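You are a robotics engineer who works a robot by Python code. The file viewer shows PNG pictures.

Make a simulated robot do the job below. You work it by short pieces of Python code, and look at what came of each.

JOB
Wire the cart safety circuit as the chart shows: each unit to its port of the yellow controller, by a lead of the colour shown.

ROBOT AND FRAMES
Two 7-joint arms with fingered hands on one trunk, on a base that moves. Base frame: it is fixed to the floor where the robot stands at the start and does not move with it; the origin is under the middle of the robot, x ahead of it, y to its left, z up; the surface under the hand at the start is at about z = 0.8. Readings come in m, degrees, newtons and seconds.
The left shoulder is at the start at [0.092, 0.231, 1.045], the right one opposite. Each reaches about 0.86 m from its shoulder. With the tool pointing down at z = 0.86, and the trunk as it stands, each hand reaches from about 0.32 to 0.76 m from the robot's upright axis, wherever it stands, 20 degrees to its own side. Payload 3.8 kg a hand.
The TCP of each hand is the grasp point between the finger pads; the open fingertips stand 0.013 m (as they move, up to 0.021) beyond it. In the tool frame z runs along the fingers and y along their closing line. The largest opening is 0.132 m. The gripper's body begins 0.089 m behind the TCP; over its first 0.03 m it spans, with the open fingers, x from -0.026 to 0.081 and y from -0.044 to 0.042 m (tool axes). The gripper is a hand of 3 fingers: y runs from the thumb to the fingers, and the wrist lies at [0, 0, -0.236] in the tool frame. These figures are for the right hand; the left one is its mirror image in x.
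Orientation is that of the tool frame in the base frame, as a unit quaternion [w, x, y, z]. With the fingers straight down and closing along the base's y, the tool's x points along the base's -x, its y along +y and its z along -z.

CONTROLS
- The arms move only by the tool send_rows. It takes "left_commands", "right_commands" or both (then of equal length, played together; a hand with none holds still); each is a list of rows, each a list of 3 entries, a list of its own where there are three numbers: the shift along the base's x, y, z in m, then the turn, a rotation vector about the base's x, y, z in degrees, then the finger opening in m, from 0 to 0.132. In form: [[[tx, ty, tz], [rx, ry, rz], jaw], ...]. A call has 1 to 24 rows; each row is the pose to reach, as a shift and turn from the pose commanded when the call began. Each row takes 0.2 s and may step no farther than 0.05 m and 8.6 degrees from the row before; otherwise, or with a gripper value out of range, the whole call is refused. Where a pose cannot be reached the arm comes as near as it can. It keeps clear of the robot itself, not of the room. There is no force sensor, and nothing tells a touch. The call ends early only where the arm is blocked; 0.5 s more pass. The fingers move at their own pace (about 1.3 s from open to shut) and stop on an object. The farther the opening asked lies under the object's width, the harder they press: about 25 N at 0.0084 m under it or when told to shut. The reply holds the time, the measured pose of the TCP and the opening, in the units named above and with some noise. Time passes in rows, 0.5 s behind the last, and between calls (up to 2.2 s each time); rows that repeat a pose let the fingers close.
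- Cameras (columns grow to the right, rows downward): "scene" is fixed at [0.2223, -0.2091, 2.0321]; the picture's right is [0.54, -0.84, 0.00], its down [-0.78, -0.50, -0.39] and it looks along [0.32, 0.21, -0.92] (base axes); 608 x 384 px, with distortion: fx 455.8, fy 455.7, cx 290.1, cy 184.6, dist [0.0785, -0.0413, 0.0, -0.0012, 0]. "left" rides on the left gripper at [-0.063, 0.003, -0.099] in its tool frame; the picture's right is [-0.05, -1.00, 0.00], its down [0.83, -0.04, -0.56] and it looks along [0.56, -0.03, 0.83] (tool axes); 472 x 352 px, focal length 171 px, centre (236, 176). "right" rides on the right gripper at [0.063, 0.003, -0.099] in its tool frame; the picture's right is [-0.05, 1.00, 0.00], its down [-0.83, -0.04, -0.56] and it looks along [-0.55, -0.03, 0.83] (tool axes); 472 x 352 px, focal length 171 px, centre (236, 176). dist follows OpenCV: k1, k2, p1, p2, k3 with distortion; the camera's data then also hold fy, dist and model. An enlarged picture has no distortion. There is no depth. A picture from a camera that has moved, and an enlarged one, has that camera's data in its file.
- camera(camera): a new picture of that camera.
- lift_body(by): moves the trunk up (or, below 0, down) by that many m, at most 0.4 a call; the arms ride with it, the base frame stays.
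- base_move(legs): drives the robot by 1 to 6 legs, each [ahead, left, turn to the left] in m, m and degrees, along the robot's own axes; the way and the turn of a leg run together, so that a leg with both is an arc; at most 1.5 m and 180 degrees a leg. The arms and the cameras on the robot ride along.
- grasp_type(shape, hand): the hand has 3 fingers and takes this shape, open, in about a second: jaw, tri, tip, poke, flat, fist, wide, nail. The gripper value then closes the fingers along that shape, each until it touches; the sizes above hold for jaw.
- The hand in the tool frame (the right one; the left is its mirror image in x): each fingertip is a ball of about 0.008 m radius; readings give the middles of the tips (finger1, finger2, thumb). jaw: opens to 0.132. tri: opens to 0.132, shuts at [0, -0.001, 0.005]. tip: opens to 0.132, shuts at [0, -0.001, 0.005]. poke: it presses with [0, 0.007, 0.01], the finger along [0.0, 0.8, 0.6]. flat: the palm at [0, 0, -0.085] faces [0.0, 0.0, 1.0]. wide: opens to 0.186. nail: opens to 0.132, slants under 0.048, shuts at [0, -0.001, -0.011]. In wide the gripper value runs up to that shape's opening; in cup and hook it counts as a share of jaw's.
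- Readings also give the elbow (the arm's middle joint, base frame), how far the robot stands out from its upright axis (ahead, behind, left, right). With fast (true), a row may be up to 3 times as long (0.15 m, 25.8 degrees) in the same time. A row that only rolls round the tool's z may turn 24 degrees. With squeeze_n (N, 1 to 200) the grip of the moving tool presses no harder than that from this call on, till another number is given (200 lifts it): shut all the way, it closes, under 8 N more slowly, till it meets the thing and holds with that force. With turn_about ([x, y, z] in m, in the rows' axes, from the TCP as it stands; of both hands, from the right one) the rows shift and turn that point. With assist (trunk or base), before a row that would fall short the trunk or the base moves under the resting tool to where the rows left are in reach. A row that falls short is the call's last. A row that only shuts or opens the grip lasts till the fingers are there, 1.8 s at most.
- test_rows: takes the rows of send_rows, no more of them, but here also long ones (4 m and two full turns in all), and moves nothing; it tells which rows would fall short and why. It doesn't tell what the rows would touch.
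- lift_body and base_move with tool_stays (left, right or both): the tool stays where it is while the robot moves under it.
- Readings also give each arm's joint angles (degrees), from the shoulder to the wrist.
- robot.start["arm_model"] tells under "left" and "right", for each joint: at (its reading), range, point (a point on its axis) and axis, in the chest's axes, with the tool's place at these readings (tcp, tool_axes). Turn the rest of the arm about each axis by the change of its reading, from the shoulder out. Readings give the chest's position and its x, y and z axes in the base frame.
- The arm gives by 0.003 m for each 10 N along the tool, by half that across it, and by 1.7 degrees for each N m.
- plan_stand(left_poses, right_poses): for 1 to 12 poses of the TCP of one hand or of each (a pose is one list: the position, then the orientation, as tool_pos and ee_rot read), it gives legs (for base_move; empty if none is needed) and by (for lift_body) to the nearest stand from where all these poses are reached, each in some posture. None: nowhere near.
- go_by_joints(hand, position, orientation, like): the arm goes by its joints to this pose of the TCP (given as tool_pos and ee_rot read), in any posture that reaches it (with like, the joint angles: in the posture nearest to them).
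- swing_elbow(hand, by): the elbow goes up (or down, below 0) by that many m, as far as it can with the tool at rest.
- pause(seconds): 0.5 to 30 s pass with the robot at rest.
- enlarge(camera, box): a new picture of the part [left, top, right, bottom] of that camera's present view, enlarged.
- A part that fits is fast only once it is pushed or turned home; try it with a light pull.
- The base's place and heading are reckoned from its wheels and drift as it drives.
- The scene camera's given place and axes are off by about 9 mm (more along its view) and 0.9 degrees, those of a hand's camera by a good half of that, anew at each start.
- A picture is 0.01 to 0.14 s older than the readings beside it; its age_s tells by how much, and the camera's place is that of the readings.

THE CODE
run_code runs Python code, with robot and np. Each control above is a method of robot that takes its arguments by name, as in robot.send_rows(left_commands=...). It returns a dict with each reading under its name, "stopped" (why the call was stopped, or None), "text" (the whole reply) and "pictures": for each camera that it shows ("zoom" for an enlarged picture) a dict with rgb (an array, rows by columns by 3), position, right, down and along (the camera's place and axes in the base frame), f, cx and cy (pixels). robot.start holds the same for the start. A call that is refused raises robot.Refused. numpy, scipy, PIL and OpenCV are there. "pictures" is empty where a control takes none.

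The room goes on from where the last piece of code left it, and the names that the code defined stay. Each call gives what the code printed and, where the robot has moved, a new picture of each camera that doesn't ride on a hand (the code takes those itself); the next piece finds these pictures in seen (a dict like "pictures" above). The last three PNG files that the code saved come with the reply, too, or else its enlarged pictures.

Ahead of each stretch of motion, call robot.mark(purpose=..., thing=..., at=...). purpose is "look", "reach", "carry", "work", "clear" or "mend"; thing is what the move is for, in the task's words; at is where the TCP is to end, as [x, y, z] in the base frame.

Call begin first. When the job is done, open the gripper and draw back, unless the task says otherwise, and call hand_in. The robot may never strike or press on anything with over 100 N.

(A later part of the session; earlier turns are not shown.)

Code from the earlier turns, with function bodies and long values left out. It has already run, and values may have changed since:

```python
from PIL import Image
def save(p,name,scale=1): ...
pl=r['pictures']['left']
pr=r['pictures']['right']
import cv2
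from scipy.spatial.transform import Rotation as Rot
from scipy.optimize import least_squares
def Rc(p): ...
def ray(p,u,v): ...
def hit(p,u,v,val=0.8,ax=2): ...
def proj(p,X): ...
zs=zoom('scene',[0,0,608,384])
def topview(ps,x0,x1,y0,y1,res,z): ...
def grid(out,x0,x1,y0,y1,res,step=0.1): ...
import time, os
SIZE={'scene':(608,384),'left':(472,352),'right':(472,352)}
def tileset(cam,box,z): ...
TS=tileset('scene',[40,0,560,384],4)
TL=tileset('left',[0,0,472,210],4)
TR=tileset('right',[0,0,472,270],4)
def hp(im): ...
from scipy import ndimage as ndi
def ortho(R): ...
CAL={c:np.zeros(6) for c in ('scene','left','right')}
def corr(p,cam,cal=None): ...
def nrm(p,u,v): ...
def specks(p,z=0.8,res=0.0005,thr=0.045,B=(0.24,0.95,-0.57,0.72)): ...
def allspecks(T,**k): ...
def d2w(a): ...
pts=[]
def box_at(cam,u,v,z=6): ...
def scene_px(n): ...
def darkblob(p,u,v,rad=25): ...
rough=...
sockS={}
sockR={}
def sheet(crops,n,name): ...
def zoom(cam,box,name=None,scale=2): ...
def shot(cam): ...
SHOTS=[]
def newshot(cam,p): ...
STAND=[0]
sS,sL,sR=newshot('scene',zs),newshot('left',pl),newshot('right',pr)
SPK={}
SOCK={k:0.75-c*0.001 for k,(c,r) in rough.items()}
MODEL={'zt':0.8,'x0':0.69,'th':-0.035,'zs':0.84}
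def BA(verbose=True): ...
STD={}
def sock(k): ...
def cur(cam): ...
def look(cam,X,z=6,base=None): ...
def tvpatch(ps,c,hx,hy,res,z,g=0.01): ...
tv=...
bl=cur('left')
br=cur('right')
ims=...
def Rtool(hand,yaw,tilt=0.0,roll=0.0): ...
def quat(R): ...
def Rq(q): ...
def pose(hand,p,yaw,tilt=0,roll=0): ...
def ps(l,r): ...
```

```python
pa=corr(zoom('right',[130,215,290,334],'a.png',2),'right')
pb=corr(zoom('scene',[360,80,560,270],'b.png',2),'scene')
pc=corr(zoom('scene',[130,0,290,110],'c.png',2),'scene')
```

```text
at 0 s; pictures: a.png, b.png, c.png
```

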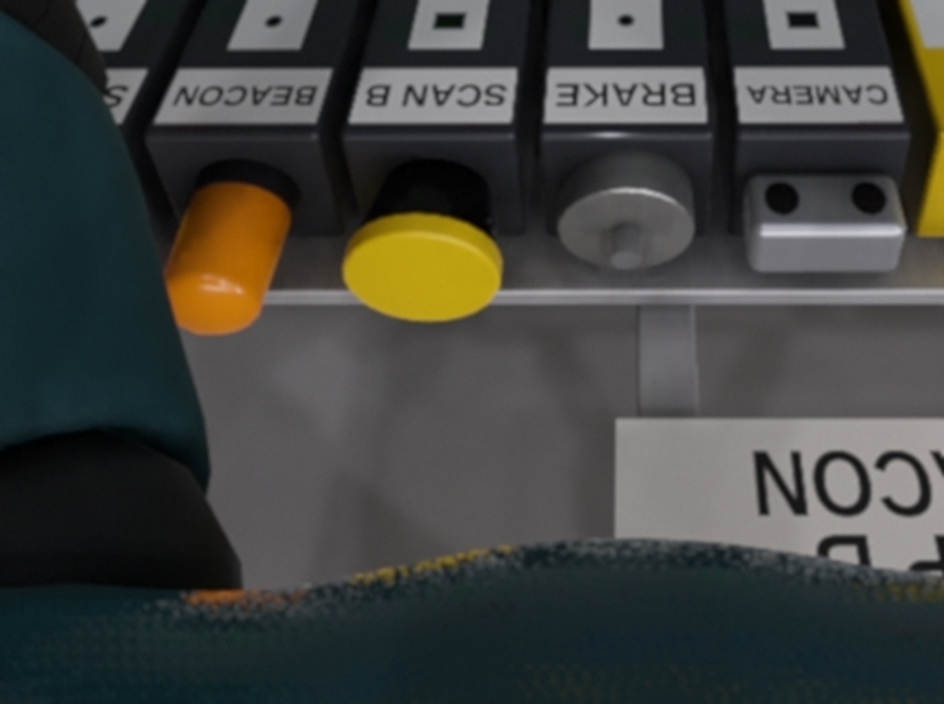

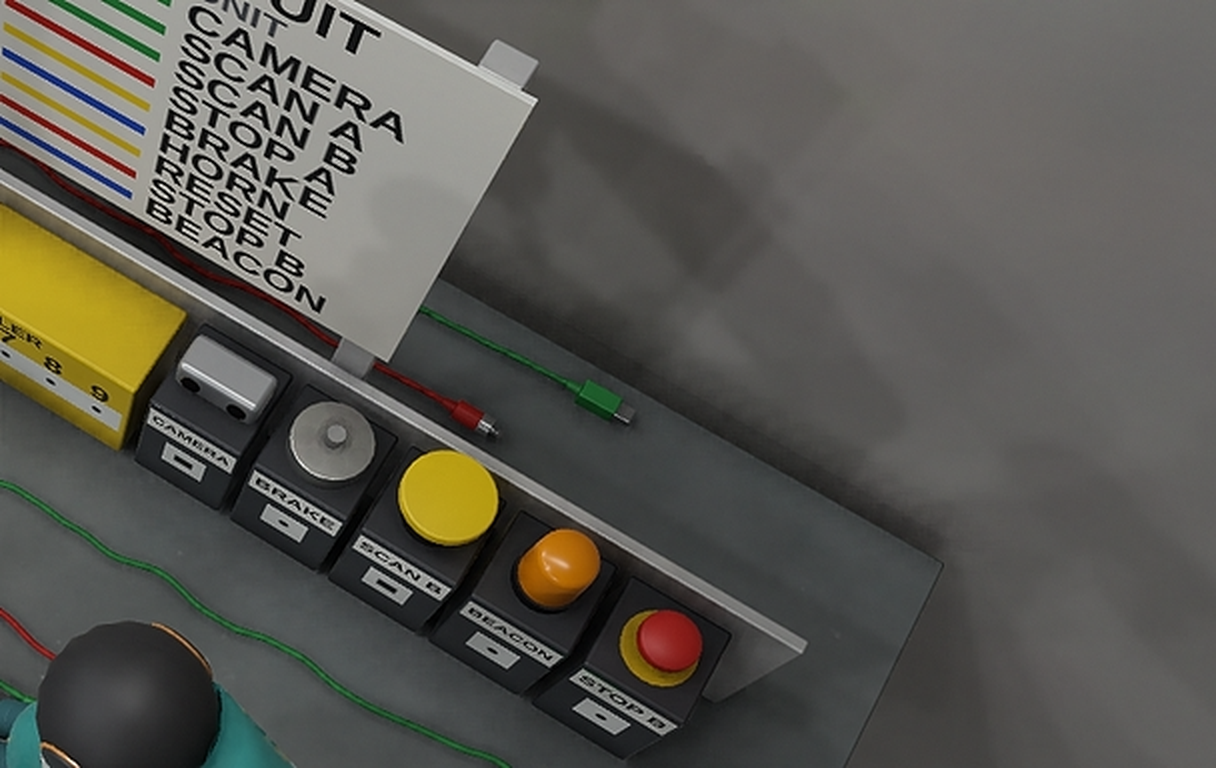

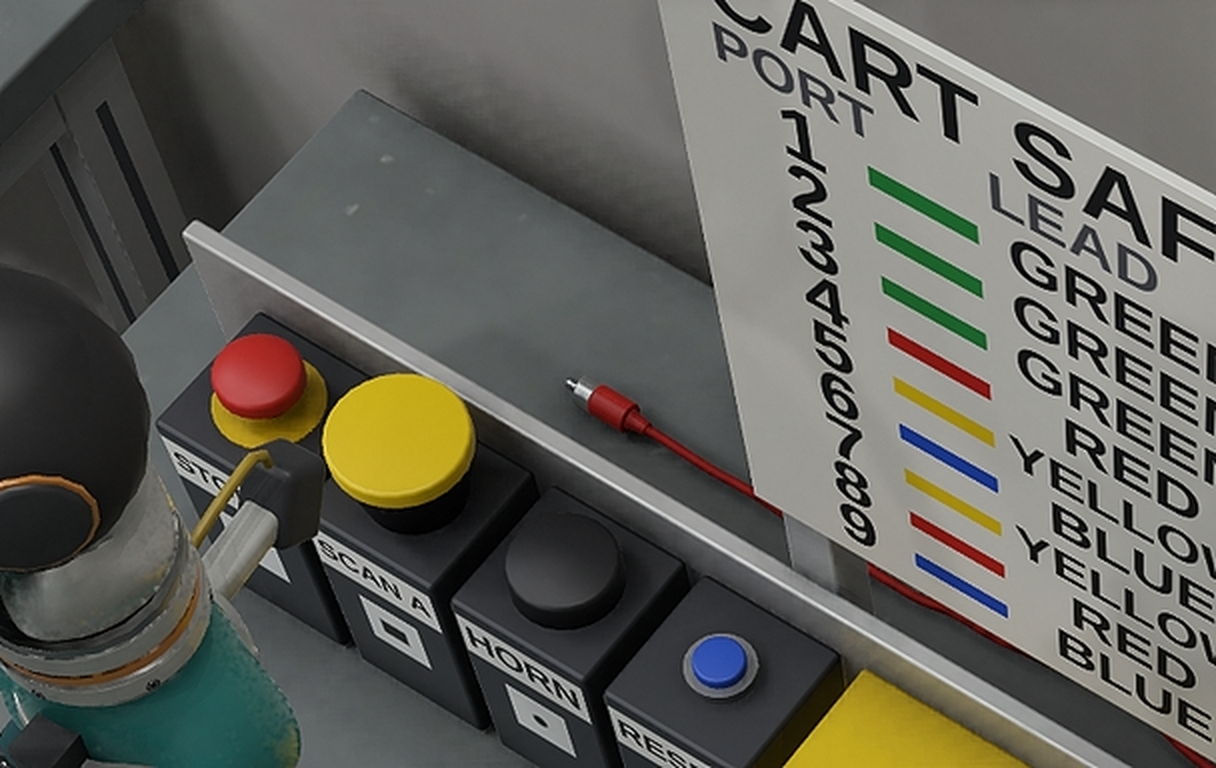

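```python
def tri(rays):
    A=np.zeros((3,3)); b=np.zeros(3)
    for o,d in rays: M=np.eye(3)-np.outer(d,d); A+=M; b+=M@o
    X=np.linalg.solve(A,b); return X,[round(float(np.linalg.norm(np.cross(X-o,d)))*1e3,2) for o,d in rays]
def t2(a,b): return tri([ray(pa,a[0]/2,a[1]/2),ray(pb,b[0]/2,b[1]/2)])
print('chart bottom right',t2((616,419),(388,361)))
print('scan top',t2((422,273),(449,495)))
print('beacon top',t2((213,305),(568,553)))
print('brake top',t2((624,259),(335,434)))
print('post/rail',t2((640,304),(363,379)))
print('brake top front right',t2((541,133),(330,520)))
def onface(p,u,v,dx):
    o,d=ray(p,u/2,v/2); n=np.array([np.cos(MODEL['th']),np.sin(MODEL['th']),0]); c=np.array([MODEL['x0'],0,0])+n*dx
    return o+d*((c-o)@n)/(d@n)
print('unit top',onface(pa,541,133,0), 'unit bottom', onface(pb,321,570,0))
X=t2((616,419),(388,361))[0]; dx=(X[0]-MODEL['x0'])+np.tan(MODEL['th'])*X[1]; print(dx)
print('chart top right',onface(pb,535,101,dx),'chart bottom left',onface(pc,755,493,dx))
print('rail right bottom',hit(pb,715/2,702/2,0.79),'rail right top',onface(pb,800,654,0.075),'rail left top',onface(pc,184,235,0.075))
print('table corners',hit(pb,943/2,565/2,0.79),hit(pc,360/2,90/2,0.79))
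for r in robot.start['arm_model']['right']['point']: print(r)
```

```text
chart bottom right (array([ 0.7584, -0.1993,  0.9731]), [0.54, 0.54])
scan top (array([ 0.7137, -0.2727,  0.9393]), [0.35, 0.35])
beacon top (array([ 0.7127, -0.3506,  0.9507]), [0.08, 0.08])
brake top (array([ 0.7147, -0.1937,  0.9351]), [0.03, 0.03])
post/rail (array([ 0.7621, -0.1904,  0.9268]), [1.2, 1.2])
brake top front right (array([ 0.6713, -0.2209,  0.9093]), [3.3, 3.3])
unit top [ 0.6789 -0.2253  0.9029] unit bottom [ 0.6787 -0.2304  0.8039]
0.07848889060687782
chart top right [ 0.7585 -0.1999  1.279 ] chart bottom left [0.7792 0.329  0.9722]
rail right bottom [ 0.741  -0.5021  0.79  ] rail right top [ 0.7431 -0.5042  0.9174] rail left top [0.7877 0.6367 0.9196]
table corners [ 0.9154 -0.5998  0.79  ] [0.9678 0.7158 0.79  ]
[0.02, -0.1739, 0.0]
[0.0348, -0.2327, 0.0329]
[0.0741, -0.2983, 0.0922]
[0.1683, -0.4306, 0.2516]
[0.1744, -0.3579, 0.3195]
[0.1616, -0.1785, 0.4123]
[0.1899, -0.1785, 0.3651]
at 0 s; pictures: none, as the robot has not moved
```

```python
AM=robot.start['arm_model']
ST=dict(robot.start)
def upd(r):
    for k,v in r.items():
        if k not in('pictures',): ST[k]=v
    return r
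def chest(): return np.array(ST['chest position'],float),ortho(np.array(ST['chest axes'],float).T)
def rod(a,t):
    K=np.array([[0,-a[2],a[1]],[a[2],0,-a[0]],[-a[1],a[0],0]]); return np.eye(3)+np.sin(t)*K+(1-np.cos(t))*K@K
ARM={h:dict(at=np.radians(AM[h]['at']),rg=np.radians(AM[h]['range']),pt=np.array(AM[h]['point']),ax=np.array(AM[h]['axis'])/np.linalg.norm(AM[h]['axis'],axis=1)[:,None],tcp=np.array(AM[h]['tcp']),R=ortho(np.array(AM[h]['tool_axes']).T)) for h in ('left','right')}
def fk(h,q,ch=None):
    c,C=ch or chest(); A=ARM[h]; R=C.copy(); t=c.copy(); P=[];Z=[]
    for i in range(7):
        P.append(R@A['pt'][i]+t); Z.append(R@A['ax'][i])
        Ri=rod(A['ax'][i],q[i]-A['at'][i]); t=t+R@(A['pt'][i]-Ri@A['pt'][i]); R=R@Ri
    return R@A['tcp']+t,R@A['R'],np.array(P),np.array(Z)
for h in ('left','right'):
    p,R,P,Z=fk(h,np.radians(ST[h+'_joint angles'])); print(p,ST[h+'_tool_pos'],quat(R)); print(P)
def ik(h,p,R,q0,ch=None,it=60):
    A=ARM[h]; q=q0.copy(); lo,hi=A['rg'].T; mid=(lo+hi)/2; half=(hi-lo)/2
    for k in range(it):
        pp,RR,P,Z=fk(h,q,ch); e=np.r_[p-pp,0.3*Rot.from_matrix(R@RR.T).as_rotvec()]
        J=np.vstack([np.cross(Z,pp-P).T,0.3*Z.T]); Ji=J.T@np.linalg.inv(J@J.T+1e-4*np.eye(6))
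        u=(q-mid)/half; g=-0.25*u**5 if k<it-8 else 0*u
        dq=Ji@e+(np.eye(7)-np.linalg.pinv(J)@J)@g; m=np.abs(dq).max()
        q=np.clip(q+dq*min(1,0.3/max(m,1e-9)),lo,hi)
    pp,RR,P,Z=fk(h,q,ch); err=np.linalg.norm(np.r_[p-pp,0.3*Rot.from_matrix(R@RR.T).as_rotvec()])
    return q,err,P
def chest_at(x,y,yaw=0,c0=None):
    c,C=c0 or (np.array([0.0537,0.0007,1.0239]),ortho(np.array(robot.start['chest axes']).T)); Rz=Rot.from_euler('z',yaw,degrees=True).as_matrix()
    return Rz@c+[x,y,0],Rz@C
LEADS={'G1':((0.613,0.24),(0.626,-0.52)),'R1':((0.553,0.331),(0.522,-0.43)),'G2':((0.521,0.645),(0.495,-0.118)),'B1':((0.451,0.273),(0.405,-0.49)),'Y1':((0.373,0.252),(0.345,-0.51)),'B2':((0.318,0.49),(0.293,-0.272)),'Y2':((0.268,0.311),(0.248,-0.448))}
SOCK['STOPA']=SOCK['SCANA']+0.0792
def rep(h,p,R,ch,q0=None):
    q,e,P=ik(h,np.array(p,float),R,np.radians(ST[h+'_joint angles']) if q0 is None else q0,ch)
    lo,hi=ARM[h]['rg'].T
    return '%s err %.3f margin %.0f q %s elbow %s'%(h,e,np.degrees(np.minimum(q-lo,hi-q).min()),np.round(np.degrees(q)).astype(int),np.round(P[3],2))
for L,sl,sr,b in (('G1','3','SCANB',(0.08,-0.08)),('G2','1','CAMERA',(0.08,0.12)),('R1','8','STOPB',(0.08,-0.1)),('B1','9','BEACON',(0.08,-0.1)),('Y1','5','BRAKE',(0.04,-0.1)),('B2','HORN','6',(0.03,0.15)),('Y2','RESET','7',(0.03,0.08))):
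    ch=chest_at(*b); print(L,b)
    print('  ',rep('left',np.r_[LEADS[L][0],0.805],Rtool('left',90,6),ch)); print('  ',rep('left',sock(sl)+[-0.02,0,0],Rtool('left',-2,6),ch))
    print('  ',rep('right',np.r_[LEADS[L][1],0.805],Rtool('right',-90,6),ch)); print('  ',rep('right',sock(sr)+[-0.02,0,0],Rtool('right',-2,6),ch))
```

```text
[0.4895 0.2952 1.1336] [0.4904, 0.295, 1.1352] [-2.14510979654801e-05, -0.0009092799312935008, 0.9999995278323207, -0.00034217684425790954]
[[0.0678 0.1743 1.0136]
 [0.092  0.2315 1.0437]
 [0.138  0.2981 1.0966]
 [0.2644 0.4332 1.2293]
 [0.3432 0.4056 1.2837]
 [0.4894 0.2954 1.37  ]
 [0.4894 0.2954 1.3149]]
[ 0.4012 -0.1779  1.0584] [0.4022, -0.1779, 1.0597] [0.0003540346466763588, 0.0002488301677645947, 0.9999999060794108, 2.4169942100011916e-05]
[[ 0.0678 -0.1735  1.0136]
 [ 0.0974 -0.2323  1.0342]
 [ 0.1616 -0.2979  1.065 ]
 [ 0.3243 -0.43    1.1534]
 [ 0.3644 -0.3573  1.2085]
 [ 0.401  -0.178   1.2948]
 [ 0.4011 -0.178   1.2397]]
G1 (0.08, -0.08)
   left err 0.000 margin 30 q [ 115   82  -84  102  -86   85 -135] elbow [0.38 0.4  1.08]
   left err 0.000 margin 34 q [122  75 -86  92 -82  81 132] elbow [0.42 0.37 1.1 ]
   right err 0.000 margin 29 q [105  90 -76  90  94 -86  25] elbow [ 0.34 -0.59  1.07]
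   right err 0.000 margin 30 q [119  68 -79  97  94 -85 -32] elbow [ 0.44 -0.5   1.08]
G2 (0.08, 0.12)
   left err 0.000 margin 8 q [  94  112  -74  103  -82   77 -164] elbow [0.23 0.66 1.11]
   left err 0.000 margin 27 q [128  59 -90  89 -81  80 145] elbow [0.47 0.49 1.11]
   right err 0.000 margin 14 q [115  84 -81 130  94 -86  72] elbow [ 0.38 -0.36  1.09]
   right err 0.000 margin 30 q [117  72 -78  96  94 -85 -38] elbow [ 0.42 -0.32  1.08]
R1 (0.08, -0.1)
   left err 0.000 margin 24 q [ 102  101  -76  109  -85   82 -148] elbow [0.29 0.43 1.09]
   left err 0.000 margin 22 q [130  54 -91  89 -80  79 150] elbow [0.48 0.24 1.11]
   right err 0.000 margin 21 q [105  95 -75 123  94 -86  53] elbow [ 0.32 -0.62  1.08]
   right err 0.000 margin 30 q [111  84 -74  96  95 -85 -50] elbow [ 0.37 -0.59  1.08]
B1 (0.08, -0.1)
   left err 0.000 margin 9 q [  96  112  -69  135  -85   80 -131] elbow [0.24 0.44 1.11]
   left err 0.000 margin 20 q [132  48 -93  86 -78  78 152] elbow [0.48 0.21 1.12]
   right err 0.000 margin 3 q [ 83 123 -62 141  97 -72  45] elbow [ 0.18 -0.63  1.15]
   right err 0.000 margin 30 q [116  76 -77  98  95 -85 -39] elbow [ 0.41 -0.55  1.08]
Y1 (0.04, -0.1)
   left err 0.000 margin 1 q [  93  114  -66  143  -85   79 -125] elbow [0.18 0.44 1.12]
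   left err 0.000 margin 34 q [125  63 -88  81 -81  81 133] elbow [0.41 0.29 1.1 ]
   right err 0.000 margin 1 q [ 86 130 -68 143  97 -69  39] elbow [ 0.11 -0.63  1.16]
   right err 0.000 margin 29 q [123  49 -80  79  94 -86 -31] elbow [ 0.45 -0.42  1.08]
B2 (0.03, 0.15)
   left err 0.071 margin 0 q [  88  121  -61  144  -84   75 -122] elbow [0.14 0.69 1.14]
   left err 0.000 margin 34 q [123  65 -88  74 -80  81 123] elbow [0.4  0.56 1.09]
   right err 0.031 margin 0 q [ 91 139 -77 144  96 -66  34] elbow [ 0.05 -0.36  1.17]
   right err 0.000 margin 28 q [123  45 -80  71  93 -87 -34] elbow [ 0.44 -0.15  1.07]
Y2 (0.03, 0.08)
   left err 0.170 margin 0 q [108  97 -69 144 -82  85 -85] elbow [0.26 0.6  1.1 ]
   left err 0.000 margin 34 q [123  65 -88  75 -80  81 125] elbow [0.4  0.48 1.09]
   right err 0.040 margin 0 q [ 85 147 -89 135 101 -55   3] elbow [ 0.02 -0.41  1.19]
   right err 0.000 margin 28 q [124  40 -80  68  93 -87 -33] elbow [ 0.45 -0.19  1.07]
at 0 s; pictures: none, as the robot has not moved
```

```python
def brief(r=None):
    for h in ('left','right'):
        print(h,np.array(ST[h+'_tool_pos']),'open',ST[h+'_opening'],'q',np.round(ST[h+'_joint angles']).astype(int),'elbow',np.round(ST[h+'_elbow'],2))
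    print('base',ST['robot x, y, heading'],'chest',ST['chest position'],ST['chest axes'][0],'trunk',ST['trunk travel left (down, up)'],'t',ST['clock'],'stopped',ST['stopped'])
robot.mark(purpose='reach',thing='green lead nearest the controller',at=[0.613,0.24,0.80])
r=upd(robot.lift_body(by=0.12,tool_stays='both')); print(r['text'])
```

```text
clock: 2.5
left_tool_pos: [0.491, 0.2952, 1.1332]
left_ee_rot: [0.0, 0.0, 1.0, -0.001]
left_opening: 0.1321
left_shape: jaw
left_fingertips: [[-0.0124, 0.0737, 0.0049], [0.0124, 0.0742, 0.0048], [0.0003, -0.075, 0.0033]]
left_joint angles: [141.3, 77.1, -108.9, 89.3, -59.0, 93.1, -54.9]
left_elbow: [0.2324, 0.4444, 1.3387]
right_tool_pos: [0.4011, -0.1783, 1.058]
right_ee_rot: [-0.001, 0.0, 1.0, 0.0]
right_opening: 0.132
right_shape: jaw
right_fingertips: [[0.0119, 0.0746, 0.0049], [-0.012, 0.0736, 0.0056], [0.0001, -0.075, 0.0036]]
right_joint angles: [108.5, 72.1, -65.2, 117.4, 110.0, -97.2, -17.9]
right_elbow: [0.2851, -0.446, 1.246]
trunk travel left (down, up): [-0.445, 0.037]
robot x, y, heading: [-0.0031, -0.0003, -0.2]
stands out: [0.578, 0.28, 0.523, 0.512]
chest position: [0.0131, -0.0009, 1.1485]
chest axes: [[0.9582, 0.0, -0.2862], [0.0, 1.0, 0.0], [0.2862, 0.0, 0.9582]]
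at 3 s; pictures: scene
```

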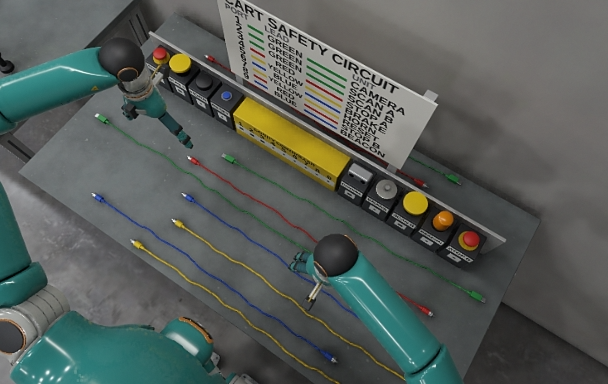

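```python
C0=(np.array([0.0162,-0.0005,1.1485]),ortho(np.array(ST['chest axes']).T))
QL=np.radians([100,72,-75,100,100,-75,0]); QR=np.radians([100,72,-75,100,100,-75,0])
def marg(h,p,R,ch):
    q,e,P=ik(h,np.array(p,float),R,QL if h=='left' else QR,ch,it=25); lo,hi=ARM[h]['rg'].T
    m=np.degrees(np.minimum(q-lo,hi-q)); m[3]=min(144-np.degrees(q[3]),(np.degrees(q[3])-30)/1.5)
    return m.min() if e<0.002 else -e*1000
PLAN=(('G1','3','SCANB'),('G2','1','CAMERA'),('G2','SCANA','2'),('R1','8','STOPB'),('B1','9','BEACON'),('Y1','5','BRAKE'),('B2','HORN','6'),('Y2','RESET','7'))
t=time.time()
for L,sl,sr in PLAN:
    print(L,sl,sr,'   y=',[-0.15,-0.075,0,0.075,0.15,0.225])
    for bx in (0.06,0.1,0.14,0.18):
        row=[]
        for by in (-0.15,-0.075,0,0.075,0.15,0.225):
            ch=chest_at(bx,by,0,C0)
            a=min(marg('left',np.r_[LEADS[L][0],0.807],Rtool('left',90,5),ch),marg('right',np.r_[LEADS[L][1],0.807],Rtool('right',-90,5),ch))
            b=min(marg('left',sock(sl)+[-0.02,0,0.008],Rtool('left',-2,5),ch),marg('right',sock(sr)+[-0.02,0,0.008],Rtool('right',-2,5),ch))
            row.append('%4d/%4d'%(a,b))
        print('  x',bx,' '.join(row))
print(time.time()-t)
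```

```text
G1 3 SCANB    y= [-0.15, -0.075, 0, 0.075, 0.15, 0.225]
  x 0.06   29/  25   24/  27   15/  26   -3/  23  -39/  17  -86/   5
  x 0.1   37/  34   33/  36   25/  35   13/  33  -10/  27  -60/  18
  x 0.14   44/  39   40/  41   33/  40   23/  39    6/  35  -34/  28
  x 0.18   35/  37   31/  33   30/  33   30/  36   17/  39   -9/  35
G2 1 CAMERA    y= [-0.15, -0.075, 0, 0.075, 0.15, 0.225]
  x 0.06  -56/  10   -8/  21   19/  26   31/  26   30/  23   32/  16
  x 0.1  -34/  22    9/  30   26/  35   23/  35   22/  32   24/  27
  x 0.14  -14/  30   17/  38   20/  39   15/  40   13/  39   16/  35
  x 0.18   -1/  37   21/  39   12/  38    7/  35    6/  35    8/  37
G2 SCANA 2    y= [-0.15, -0.075, 0, 0.075, 0.15, 0.225]
  x 0.06  -56/-185   -8/-131   19/ -82   31/ -38   30/  -6   32/  13
  x 0.1  -34/-169    9/-105   26/ -54   23/  -6   22/  13   24/  24
  x 0.14  -14/-144   17/ -78   20/ -25   15/   8   13/  23   16/  32
  x 0.18   -1/-154   21/ -78   12/  -6    7/  19    6/  31    8/  38
R1 8 STOPB    y= [-0.15, -0.075, 0, 0.075, 0.15, 0.225]
  x 0.06   36/  27   39/  23   42/  14   39/  -2   30/ -36   17/ -81
  x 0.1   28/  36   30/  32   36/  25   34/  14   36/  -3   25/ -53
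  x 0.14   19/  40   22/  39   27/  33   25/  24   27/   9   31/ -24
  x 0.18   11/  32   14/  36   19/  38   17/  32   19/  19   24/  -7
B1 9 BEACON    y= [-0.15, -0.075, 0, 0.075, 0.15, 0.225]
  x 0.06   14/  26   19/  19   21/   9   22/ -14   26/ -57   24/-105
  x 0.1    6/  34   12/  29   13/  21   14/   6   18/ -28   27/ -78
  x 0.14   -3/  39    6/  37    5/  29    6/  18   11/  -6   20/ -49
  x 0.18  -65/  33    0/  33  -17/  36   -5/  26    5/  11   14/ -44
Y1 5 BRAKE    y= [-0.15, -0.075, 0, 0.075, 0.15, 0.225]
  x 0.06    4/  22    7/  27    5/  24    7/  18   14/   6   23/ -18
  x 0.1  -20/  31    0/  36  -14/  33    0/  28    7/  19   17/   4
  x 0.14  -80/  38  -60/  39  -76/  39  -46/  36    1/  28   12/  17
  x 0.18 -145/  37 -127/  37 -144/  34  -99/  34  -25/  36    8/  25
B2 HORN 6    y= [-0.15, -0.075, 0, 0.075, 0.15, 0.225]
  x 0.06   -3/ -78  -57/ -33  -77/   0  -48/  15  -13/  22  -37/  24
  x 0.1  -45/ -50 -114/ -12 -146/  15 -112/  25  -76/  32 -102/  34
  x 0.14  -81/ -21 -169/  10 -232/  25 -182/  33 -143/  39 -175/  40
  x 0.18 -105/  -2 -216/  20 -368/  32 -262/  38 -221/  39 -272/  38
Y2 RESET 7    y= [-0.15, -0.075, 0, 0.075, 0.15, 0.225]
  x 0.06 -152/ -54  -93/ -11 -110/   9 -113/  20  -67/  25    0/  22
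  x 0.1 -242/ -24 -154/   7 -186/  21 -182/  29 -113/  34  -27/  31
  x 0.14 -384/  -2 -212/  19 -289/  30 -265/  37 -151/  39  -52/  39
  x 0.18 -435/  12 -255/  27 -412/  37 -383/  39 -171/  39  -66/  36
33.67770457267761
at 3 s; pictures: none, as the robot has not moved
```

```python
pT=np.array([0.51,0.275,1.02]); RT=Rtool('left',90,5)
q,e,P=ik('left',pT,RT,QL); print(np.degrees(q),e)
robot.mark(purpose='reach',thing='left plug of the green lead',at=[0.613,0.24,0.80])
r=upd(robot.go_by_joints(hand='left',position=pT.tolist(),orientation=quat(RT),like=np.degrees(q).tolist())); print(r['text'])
```

```text
[114.3918  73.0536 -87.3391  95.3212 103.823  -90.9877  45.6054] 3.2771587359934377e-16
clock: 8.3
left_tool_pos: [0.5108, 0.2754, 1.0197]
left_ee_rot: [-0.031, 0.707, 0.706, 0.029]
left_opening: 0.1321
left_shape: jaw
left_fingertips: [[-0.0124, 0.0737, 0.0049], [0.0124, 0.0742, 0.0048], [0.0003, -0.075, 0.0033]]
left_joint angles: [111.7, 72.5, -84.4, 94.9, 102.8, -92.1, 45.7]
left_elbow: [0.2816, 0.4496, 1.2543]
right_tool_pos: [0.4019, -0.1775, 1.0589]
right_ee_rot: [0.0, 0.0, 1.0, 0.0]
right_opening: 0.132
right_shape: jaw
right_fingertips: [[0.0119, 0.0746, 0.0049], [-0.012, 0.0736, 0.0056], [0.0001, -0.075, 0.0036]]
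right_joint angles: [107.1, 71.7, -64.4, 117.3, 109.5, -97.6, -17.9]
right_elbow: [0.2845, -0.4492, 1.2462]
trunk travel left (down, up): [-0.445, 0.037]
robot x, y, heading: [-0.0031, -0.0003, -0.2]
stands out: [0.593, 0.28, 0.523, 0.512]
chest position: [0.0111, -0.0004, 1.151]
chest axes: [[0.9606, 0.0, -0.278], [0.0, 1.0, 0.0], [0.278, 0.0, 0.9606]]
at 8 s; pictures: scene
```

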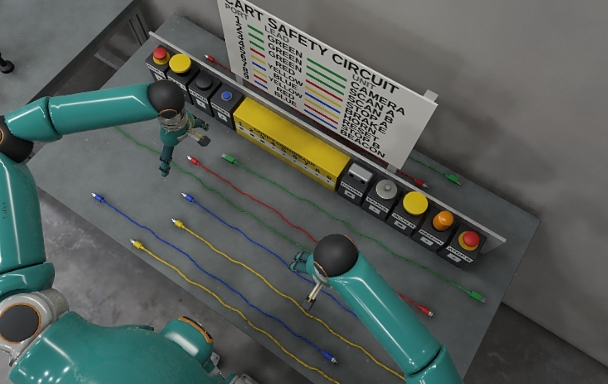

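```python
def standT(t=None):
    e=STD.get(STAND[0] if t is None else t,np.zeros(3)); return Rot.from_rotvec([0,0,e[2]]).as_matrix(),np.array([e[0],e[1],0.])
def corr(p,cam):
    p=p.get('raw',p)
    d=CAL[cam]; R=ortho(Rc(p)); R2=Rot.from_rotvec(d[3:]).as_matrix()@R; t=np.array(p['position'],float)+R.T@d[:3]
    if cam!='scene':
        Rz,o=standT(p.get('stand')); t=Rz@t+o; R2=R2@Rz.T
    else:
        d=CAL[cam]; R=SHOTS[0]['R']; R2=Rot.from_rotvec(d[3:]).as_matrix()@R; t=SHOTS[0]['t']+R.T@d[:3]
    q=dict(p); q['position']=t; q['right'],q['down'],q['along']=R2; q['raw']=p; q['cam']=cam
    return q
_zoom=zoom; _shot=shot
def zoom(cam,box,name=None,scale=2):
    p=_zoom(cam,box,name,scale); p['stand']=STAND[0]; return p
def shot(cam):
    p=_shot(cam); p['stand']=STAND[0]; return p
def tool(h):
    Rz,o=standT(); return Rz@np.array(ST[h+'_tool_pos'])+o,Rz@Rq(ST[h+'_ee_rot'])
NK=[1000]
def find_socket(cam,k,base,z=None):
    X=sock(k); c=(X-base['position'])@Rc(base).T
    if c[2]<0.04: return None
    u,v=proj(base,X)[0]; W,H=SIZE[cam]
    if not(12<u<W-12 and 12<v<H-12): return None
    p=look(cam,X,z or (6 if c[2]>0.16 else 4),base); u,v=proj(p,X)[0]
    s=p['f']/c[2]; rj=k in RJS
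    b=darkblob(p,u,v,s*(0.014 if rj else 0.0105))
    if b is None or b[0]>s*0.008: return None
    n=np.array([np.cos(MODEL['th']),np.sin(MODEL['th']),0]); d=X-p['position']; dist=np.linalg.norm(d)
    area=b[3]/s**2*(c[2]/dist)/abs(d@n/dist)*1e6
    return nrm(p,b[1],b[2]),area,p,b
RJS=('1','2','3','CAMERA','SCANA','SCANB'); USED=set()
def survey(cam,z=3,box=(0,0,472,264),tol=0.008,socks=True,verbose=True):
    base=cur(cam); s=newshot(cam,base['raw'])
    T=[corr(p,cam) for p in tileset(cam,box,z)]
    sp=allspecks(T,z=MODEL['zt'],B=(0.24,0.95,-0.58,0.71))
    sp=[a for a in sp if a[0][0]<MODEL['x0']-np.tan(MODEL['th'])*a[0][1]-0.004]
    ks=list(SPK); K=np.array([SPK[k] for k in ks]); n=0
    if sp:
        A=np.array([a[0][:2] for a in sp]); D=K[None]-A[:,None]; dn=np.linalg.norm(D,axis=2); cand=D[dn<tol]
        if len(cand):
            sc=[(np.linalg.norm(cand-c,axis=1)<0.0015).sum() for c in cand]; off=cand[np.linalg.norm(cand-cand[np.argmax(sc)],axis=1)<0.0015].mean(0)
            dn=np.linalg.norm(D-off,axis=2)
            for i,a in enumerate(sp):
                j=dn[i].argmin(); sg=max(0.0005,0.00022/np.linalg.norm(a[0]-base['position']))
                if dn[i,j]<0.003: s['obs'][ks[j]]=(a[1],sg); n+=1
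                elif a[2]>0.07: NK[0]+=1; k='k%d'%NK[0]; SPK[k]=a[0][:2]+off; s['obs'][k]=(a[1],sg)
            if verbose: print(cam,'specks',len(sp),'matched',n,'offset',off)
    if socks:
        for k in SOCK:
            if k in USED: continue
            f=find_socket(cam,k,base)
            if f is None: continue
            ok=(95<f[1]<150) if k in RJS else (22<f[1]<45)
            if verbose: print(' ',k,'area %.0f off %.1f px'%(f[1],f[3][0]),ok)
            if ok: s['obs'][k]=(f[0],max(0.0003,0.00008/np.linalg.norm(sock(k)-base['position'])))
    return s,base
s,base=survey('left'); save(base,'a.png',2)
p=look('scene',sock('STOPA')); b=darkblob(p,*proj(p,sock('STOPA'))[0],26); print(b); SHOTS[0]['obs']['STOPA']=(nrm(p,b[1],b[2]),0.00012)
BA()
zoom('scene',[130,30,220,90],'b.png',1.5)
```

```text
left specks 45 matched 29 offset [-0.007  0.003]
(np.float64(0.20941738676904617), np.float64(303.74486399426803), np.float64(192.82543262224436), np.int64(47))
scene mm [-5.77 -0.94 11.9 ] deg [ 1.09 -0.54 -1.14] sd [2.15 2.35 3.65] [0.1  0.09 0.16]
left mm [ 0.21 -5.18 -2.55] deg [ 0.27 -0.26  0.16] sd [0.46 1.29 1.69] [0.05 0.11 0.14]
right mm [ 0.49  2.67 -0.93] deg [-0.39  0.03  0.29] sd [1.54 1.67 1.92] [0.08 0.1  0.15]
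{'zt': np.float64(0.7961), 'x0': np.float64(0.6855), 'th': np.float64(-0.042), 'zs': np.float64(0.8484)} sd [0.0025 0.0012 0.003  0.0025] {}
0 scene 75 med 0.26 max 1.1 [-0. -0.  0.] [ 0. -0. -0.]
1 left 49 med 0.21 max 1.4 [-0.01  0.04 -0.06] [ 0.01  0.01 -0.02]
2 right 44 med 0.19 max 0.7 [ 0.    0.01 -0.  ] [-0.  0.  0.]
3 left 29 med 0.18 max 0.5 [ 0.01 -0.06  0.05] [-0.01 -0.01  0.02]
at 8 s; pictures: a.png, b.png
```

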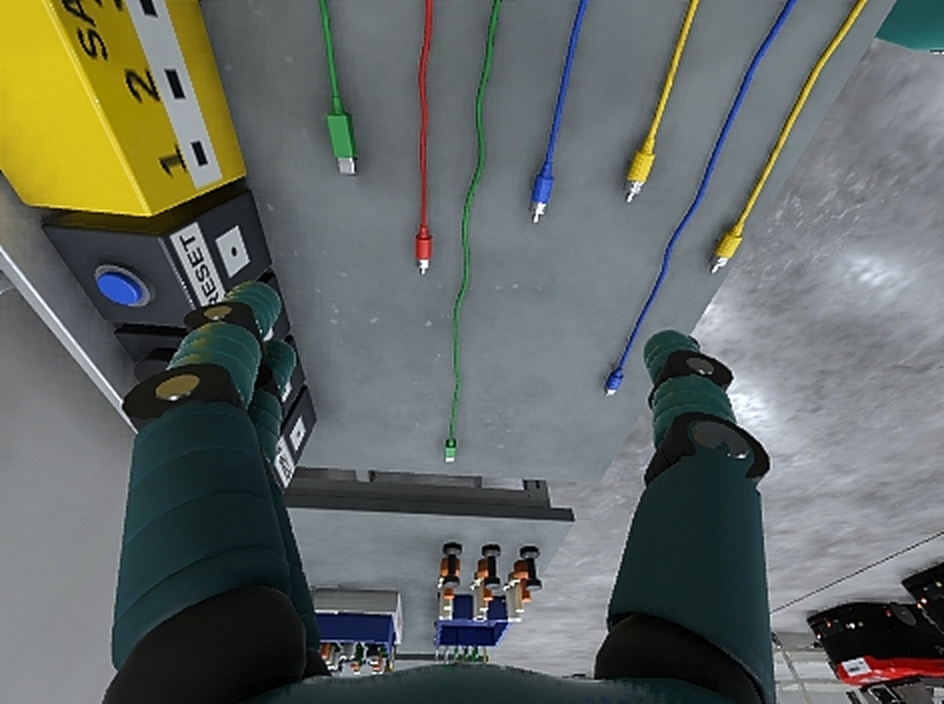

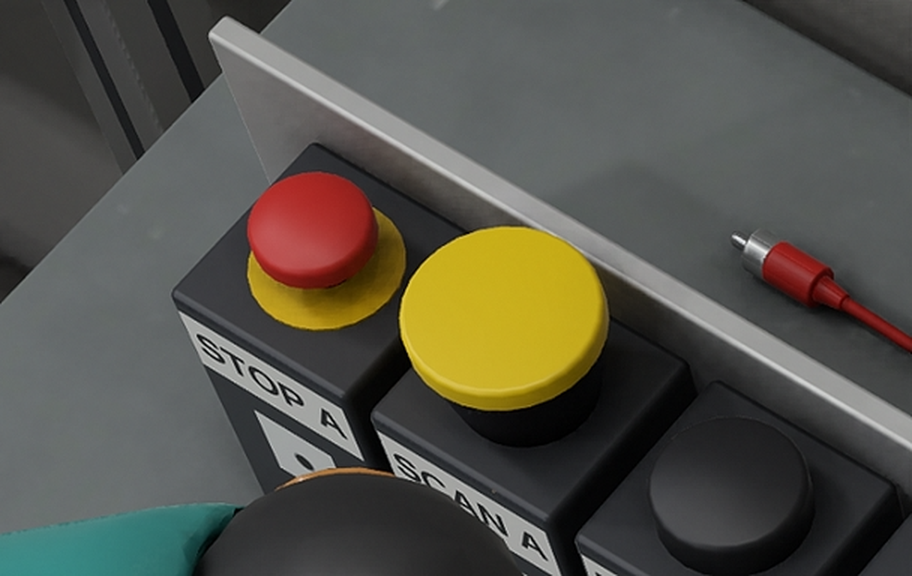

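```python
def tips_w(h):
    p,R=tool(h); return p+np.array(ST[h+'_fingertips'])@R.T
def circle3(p,C,r,n=60):
    d=C-p['position']; L=np.linalg.norm(d); d/=L; a=np.cross(d,[0.3,0.2,1]); a/=np.linalg.norm(a); b=np.cross(d,a); t=np.linspace(0,2*np.pi,n,endpoint=False)
    al=np.arcsin(r/L); return proj(p,p['position']+np.cos(al)*d+np.sin(al)*(np.cos(t)[:,None]*a+np.sin(t)[:,None]*b))
def dots(im,uv,sc=1,col=(255,0,0),r=1):
    for u,v in np.atleast_2d(uv):
        if np.isfinite(u) and abs(u)<1e4 and abs(v)<1e4: cv2.circle(im,(int(round(((u+.5)*sc-.5)*16)),int(round(((v+.5)*sc-.5)*16))),int(r*16),col,-1,cv2.LINE_AA,4)
ims=[]; TIPP={}
for h in ('left','right'):
    base=cur(h)
    for i,C in enumerate(tips_w(h)):
        p=look(h,C,6,base); TIPP[h,i]=p; im=p['rgb'].copy(); dots(im,circle3(p,C,0.008)); ims.append(im)
sheet(ims,3,'a.png')
```

```text
at 8 s; pictures: a.png
```

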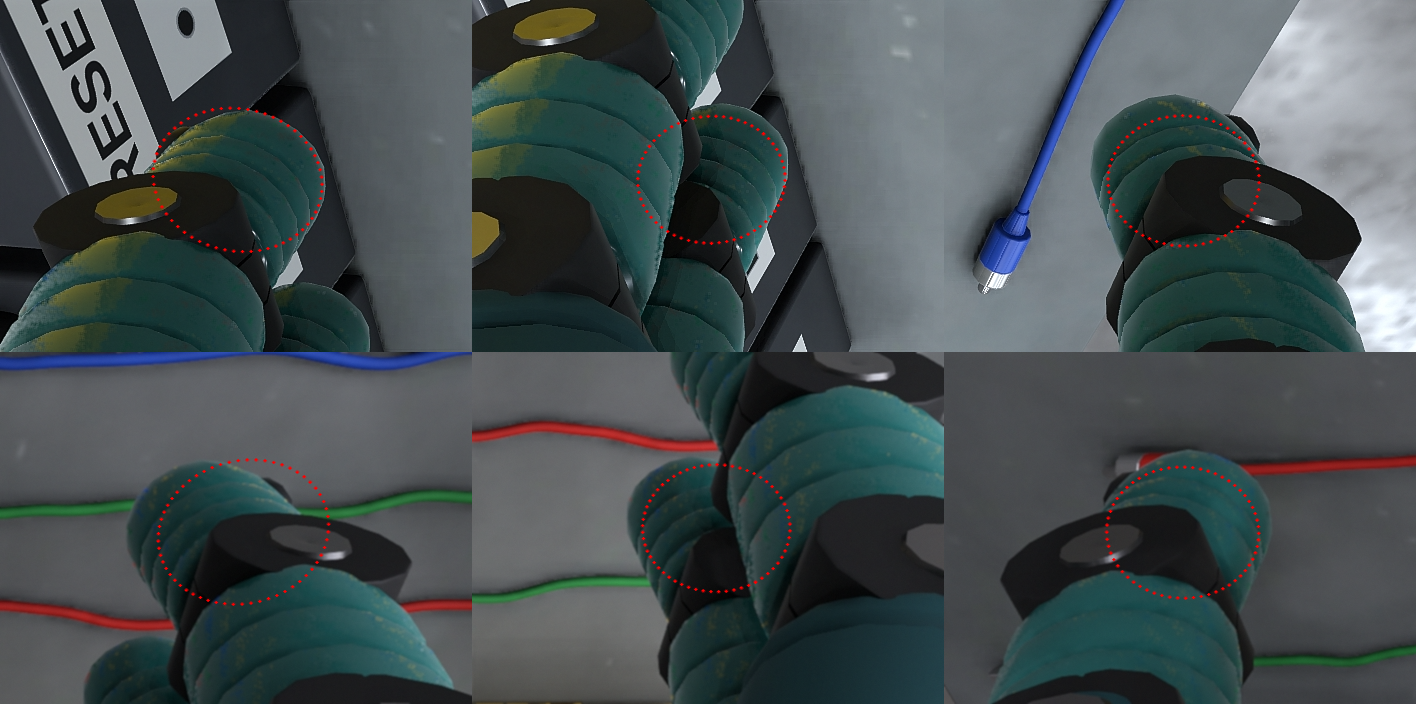

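```python
r=upd(robot.base_move(legs=[[0.091,-0.05,0]])); brief()
STAND[0]=1; STD[1]=np.zeros(3)
s,b1=survey('left'); s,b2=survey('right'); BA()
save(b1,'a.png',2); save(b2,'b.png',2)
```

```text
left [0.6012 0.2261 1.0204] open 0.1321 q [112  72 -84  95 103 -92  46] elbow [0.38 0.4  1.26]
right [ 0.4934 -0.2275  1.0606] open 0.132 q [107  72 -64 117 110 -98 -18] elbow [ 0.38 -0.5   1.24]
base [0.0949, -0.0472, 0.2] chest [0.1041, -0.0492, 1.1506] [0.9608, 0.0006, -0.2773] trunk [-0.445, 0.036] t 10.0 stopped None
left specks 50 matched 37 offset [ 0.0005 -0.0009]
  1 area 119 off 1.4 px True
  2 area 126 off 0.7 px True
  3 area 126 off 0.4 px True
  4 area 37 off 0.7 px True
  RESET area 31 off 1.9 px True
  HORN area 32 off 2.0 px True
  SCANA area 104 off 1.7 px True
  STOPA area 25 off 1.4 px True
right specks 41 matched 27 offset [-0.0016 -0.0006]
  1 area 114 off 6.7 px True
  2 area 126 off 6.1 px True
  3 area 125 off 5.8 px True
  4 area 8 off 2.6 px False
  9 area 34 off 4.6 px True
  CAMERA area 125 off 4.8 px True
  BRAKE area 34 off 4.9 px True
  SCANB area 117 off 5.2 px True
  BEACON area 34 off 5.5 px True
  STOPB area 34 off 5.9 px True
scene mm [-6.81 -2.98 14.32] deg [ 1.15 -0.56 -1.13] sd [1.87 1.91 3.17] [0.08 0.08 0.16]
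left mm [ 0.02 -5.02 -2.34] deg [ 0.28 -0.31  0.19] sd [0.41 1.27 1.68] [0.04 0.1  0.14]
right mm [ 1.96  2.91 -0.98] deg [-0.41  0.09  0.31] sd [1.3  1.6  1.91] [0.05 0.1  0.14]
{'zt': np.float64(0.7975), 'x0': np.float64(0.685), 'th': np.float64(-0.0415), 'zs': np.float64(0.8498)} sd [0.0024 0.0011 0.003  0.0023] {1: array([-0.0006,  0.0011, -0.0017])}
0 scene 81 med 0.29 max 1.3 [-0. -0.  0.] [ 0. -0. -0.]
1 left 49 med 0.29 max 3.0 [-0.    0.07 -0.09] [ 0.01  0.03 -0.04]
2 right 44 med 0.29 max 1.7 [-0.02  0.23 -0.18] [ 0.04 -0.05  0.01]
3 left 34 med 0.28 max 0.7 [ 0.08  0.05 -0.03] [ 0.01 -0.    0.  ]
4 left 45 med 0.30 max 1.0 [-0.08 -0.14  0.11] [-0.02 -0.03  0.05]
5 right 36 med 0.32 max 1.2 [ 0.03 -0.22  0.17] [-0.05  0.05 -0.01]
at 10 s; pictures: scene, a.png, b.png
```

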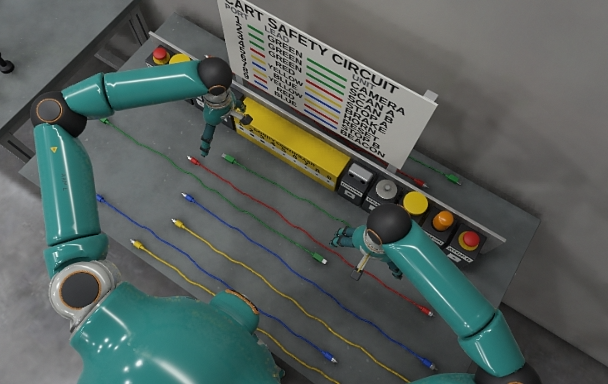

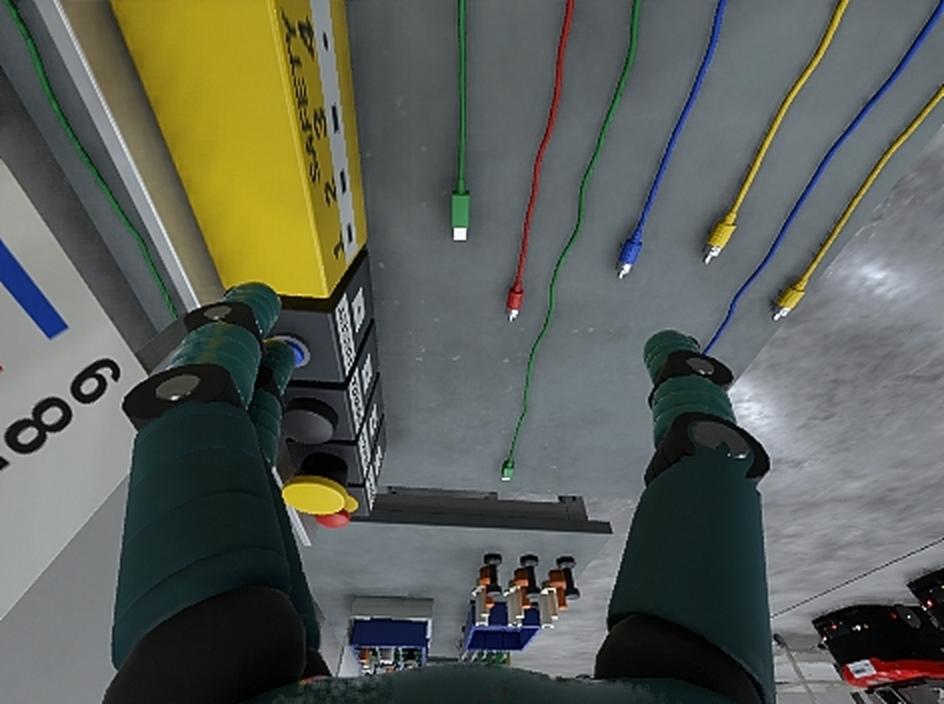

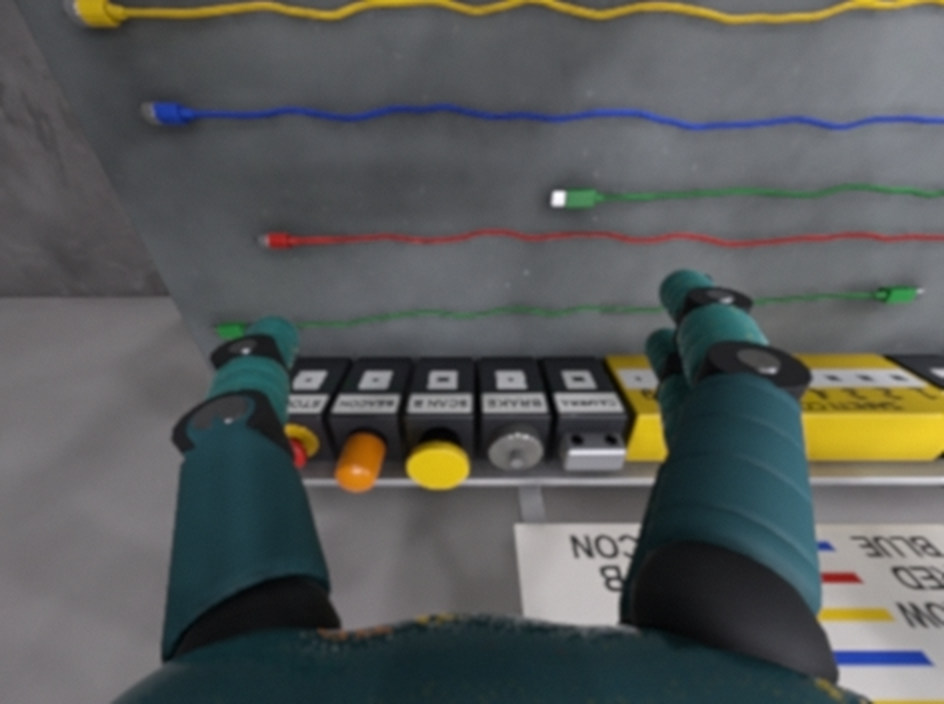

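```python
DIM={'rj':dict(L=0.0285,W=0.0152,H=0.0135,nl=0.014,nw=0.0117,nh=0.008),'rca':dict(L=0.0288,W=0.015,ml=0.009,pl=0.009,pw=0.005)}
def ring(x,r,n=32):
    t=np.linspace(0,2*np.pi,n,endpoint=False); return np.c_[np.full(n,x),r*np.cos(t),r*np.sin(t)]
def rbox(x0,x1,w,h,b):
    o=[]
    dirs=np.array([[1,0,0],[0,1,0],[0,0,1],[.707,.707,0],[.707,0,.707],[0,.707,.707],[.577,.577,.577]])
    for sx in (-1,1):
        for sy in (-1,1):
            for sz in (-1,1):
                s=np.array([sx,sy,sz]); c=np.array([x1-b if sx>0 else x0+b,sy*(w/2-b),sz*(h/2-b)]); o.append(c+dirs*s*b)
    return np.vstack(o)
def parts(kind,D=None):
    D=D or DIM[kind]; L=D['L']; rel=np.vstack([ring(-L,0.0042),ring(-L-0.0098,0.0028)])
    if kind=='rj':
        nose=np.vstack([rbox(0,D['nl']-0.002,D['nw'],D['nh'],0.0003),rbox(0,D['nl'],D['nw']-0.0012,D['nh']-0.002,0.0003)])
        return {'body':rbox(-L,0,D['W'],D['H'],0.001),'rel':rel,'nose':nose}
    r=D['W']/2; pr_=D['pw']/2
    return {'body':np.vstack([ring(-L,r-0.0008),ring(-L+0.0008,r),ring(-D['ml']-0.0004,r),ring(-D['ml'],r-0.0003)]),'rel':rel,
      'metal':np.vstack([ring(-D['ml'],r-0.0001),ring(-0.0005,r-0.0001),ring(0,r-0.0006)]),
      'nose':np.vstack([ring(0,pr_)]+[ring(D['pl']-pr_+pr_*np.sin(a),pr_*np.cos(a)) for a in np.linspace(0,np.pi/2,7)])}
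def colorL(rgb,col):
    im=cv2.GaussianBlur(rgb.astype(np.float32),(0,0),0.6); r,g,b=im[...,0],im[...,1],im[...,2]; s=im.max(2)+12
    if col=='G': return (g-np.maximum(r,b))/s*1.3
    if col=='R': return (r-np.maximum(g,b))/s
    if col=='B': return (b-np.maximum(r,g))/s
    if col=='Y': return (np.minimum(r,g)-b)/s
def outline(p,T,V,step=3.0):
    uv=proj(p,V@T[1].T+T[0]); h=cv2.convexHull(uv.astype(np.float32),returnPoints=False)[:,0]
    P=[];N=[]; c=uv[h].mean(0); acc=0
    for a,b in zip(h,np.roll(h,-1)):
        e=uv[b]-uv[a]; l=np.linalg.norm(e)
        if l<1e-6: continue
        n=np.array([e[1],-e[0]])/l; n=n if n@(uv[a]-c)>0 else -n
        while acc<l: P.append(V[a]+(V[b]-V[a])*acc/l); N.append(n); acc+=step
        acc-=l
    return np.array(P),np.array(N),uv[h].astype(np.float32)
def samp(I,uv): return ndi.map_coordinates(I,[uv[...,1],uv[...,0]],order=1,mode='nearest')
def edges(p,L,T,kind,rng,D=None,use=('body','rel')):
    pa_=parts(kind,D); ol={k:outline(p,T,pa_[k]) for k in ('body','rel')}; out=[]
    for k in use:
        P,N,_=ol[k]; other=ol['rel' if k=='body' else 'body'][2]; uv=proj(p,P@T[1].T+T[0])
        keep=np.array([cv2.pointPolygonTest(other,(float(u),float(v)),True)<-3 for u,v in uv])
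        if k=='rel': keep&=P[:,0]>pa_['rel'][:,0].min()+0.001
        h,w=L.shape; keep&=(uv[:,0]>3)&(uv[:,0]<w-4)&(uv[:,1]>3)&(uv[:,1]<h-4)
        P,N,uv=P[keep],N[keep],uv[keep]
        if not len(P): continue
        s=np.arange(-rng-3,rng+3.01,0.5); prof=samp(L,uv[:,None]+N[:,None]*s[None,:,None])
        g=prof[:,:-8]-prof[:,8:]; sm=s[4:-4]; j=(g-0.003*np.abs(sm)).argmax(1); ii=np.arange(len(P))
        gm=g[ii,j]; ok=(gm>0.14)&(prof[ii,np.minimum(j+10,len(s)-1)]<0.22)
        off=[]
        for i in ii:
            a,b=max(0,j[i]-3),min(len(s)-1,j[i]+11); pf=prof[i,a:b+1]; hi,lo=pf[:3].mean(),pf[-3:].mean()
            off.append(s[a]+0.5*(np.clip((pf-lo)/max(hi-lo,1e-3),0,1).sum()-0.5))
        off=np.array(off); out.append((P[ok],N[ok],(uv+N*off[:,None])[ok],np.full(ok.sum(),1.0 if k=='body' else 0.5)))
    return [np.concatenate(x) for x in zip(*out)]
def applyT(T,d): return (T[0]+T[1]@d[:3],T[1]@Rot.from_rotvec(d[3:]).as_matrix())
def fitplug(ps,T0,kind,col,sig,rngs=(25,15,8,4,3,3),D=None,Tprior=None):
    Ls=[colorL(p['rgb'],col) for p in ps]; d=np.zeros(6); sig=np.array(sig,float)
    for rng in rngs:
        T=applyT(T0,d); E=[edges(p,L,T,kind,rng,D) for p,L in zip(ps,Ls)]; sc=max(0.7,rng/4)
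        def f(d,raw=False):
            T=applyT(T0,d); r=np.concatenate([((proj(p,e[0]@T[1].T+T[0])-e[2])*e[1]).sum(1)*(1 if raw else e[3]) for p,e in zip(ps,E)])
            if raw: return r
            return np.r_[np.sign(r)*sc*np.sqrt(np.log1p((r/sc)**2))/1.2,d/sig]
        r=least_squares(f,d,x_scale=np.r_[[1e-3]*3,[0.05]*3]); d=r.x
    res=f(d,True); sd=np.sqrt(np.diag(np.linalg.inv(r.jac.T@r.jac)))
    return applyT(T0,d),dict(n=len(res),med=float(np.median(np.abs(res))),d=d,sd=sd,E=E)
def overlay(p,T,kind,sc=2,E=None,extra=None):
    im=cv2.resize(p['rgb'],None,fx=sc,fy=sc,interpolation=cv2.INTER_CUBIC)
    for k,V in parts(kind).items():
        P,N,_=outline(p,T,V,6.0); dots(im,proj(p,P@T[1].T+T[0]),sc,(255,0,255),1)
    if E is not None: dots(im,E[2],sc,(255,255,255),0.6)
    if extra is not None: dots(im,proj(p,extra),sc,(0,255,255),1.2)
    return im
def onT(c,yaw,kind):
    """plug frame from the middle of the body on the table"""
    R=Rot.from_euler('z',yaw,degrees=True).as_matrix(); D=DIM[kind]; z=MODEL['zt']+(D['H'] if kind=='rj' else D['W'])/2
    return (np.r_[c[0],c[1],z]+R[:,0]*D['L']/2,R)
def ypr(R): a=Rot.from_matrix(R).as_euler('ZYX',degrees=True); return np.array([a[0],-a[1],a[2]])   # yaw, nose up, roll
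TABLE=[0.01,0.01,1e-5,1e-4,1e-4,0.2]
ims=[]; PT={}
for name,c,yaw,cams in (('G1l',(0.611,0.245),90,('left','scene','right')),('G1r',(0.624,-0.521),-90,('scene',)),('G2r',(0.495,-0.124),-90,('right','scene'))):
    T=onT(c,yaw,'rj'); P_=[look(cm,T[0]-T[1][:,0]*0.012,6) for cm in cams]
    for p in P_:
        T1,i=fitplug([p],T,'rj','G',TABLE); print(name,p['cam'],T1[0],ypr(T1[1]),i['n'],round(i['med'],2))
        im=overlay(p,T1,'rj',3,i['E'][0]); u,v=proj(p,T1[0]-T1[1][:,0]*0.012)[0]*3; u=int(np.clip(u,240,im.shape[1]-240)); v=int(np.clip(v,270,im.shape[0]-270)); ims.append(im[v-270:v+270,u-240:u+240])
        PT.setdefault(name,T1)
sheet(ims,3,'a.png')
```

```text
G1l left [0.6111 0.2554 0.8043] [90.7245  0.     -0.    ] 116 0.25
G1l scene [0.6116 0.2554 0.8043] [90.5006 -0.      0.    ] 62 0.38
G1l right [0.6124 0.2579 0.8043] [89.7892 -0.      0.    ] 97 0.4
numpy/_core/fromnumeric.py:3860: RuntimeWarning: Mean of empty slice.
  return _methods._mean(a, axis=axis, dtype=dtype,
numpy/_core/_methods.py:144: RuntimeWarning: invalid value encountered in scalar divide
  ret = ret.dtype.type(ret / rcount)
G1r scene [ 0.624  -0.5353  0.8043] [-90.  -0.   0.] 0 nan
G2r right [ 0.4944 -0.1357  0.8043] [-91.8872   0.      -0.    ] 89 0.22
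G2r scene [ 0.4939 -0.1386  0.8043] [-91.8147  -0.      -0.    ] 69 0.28
at 10 s; pictures: a.png
```

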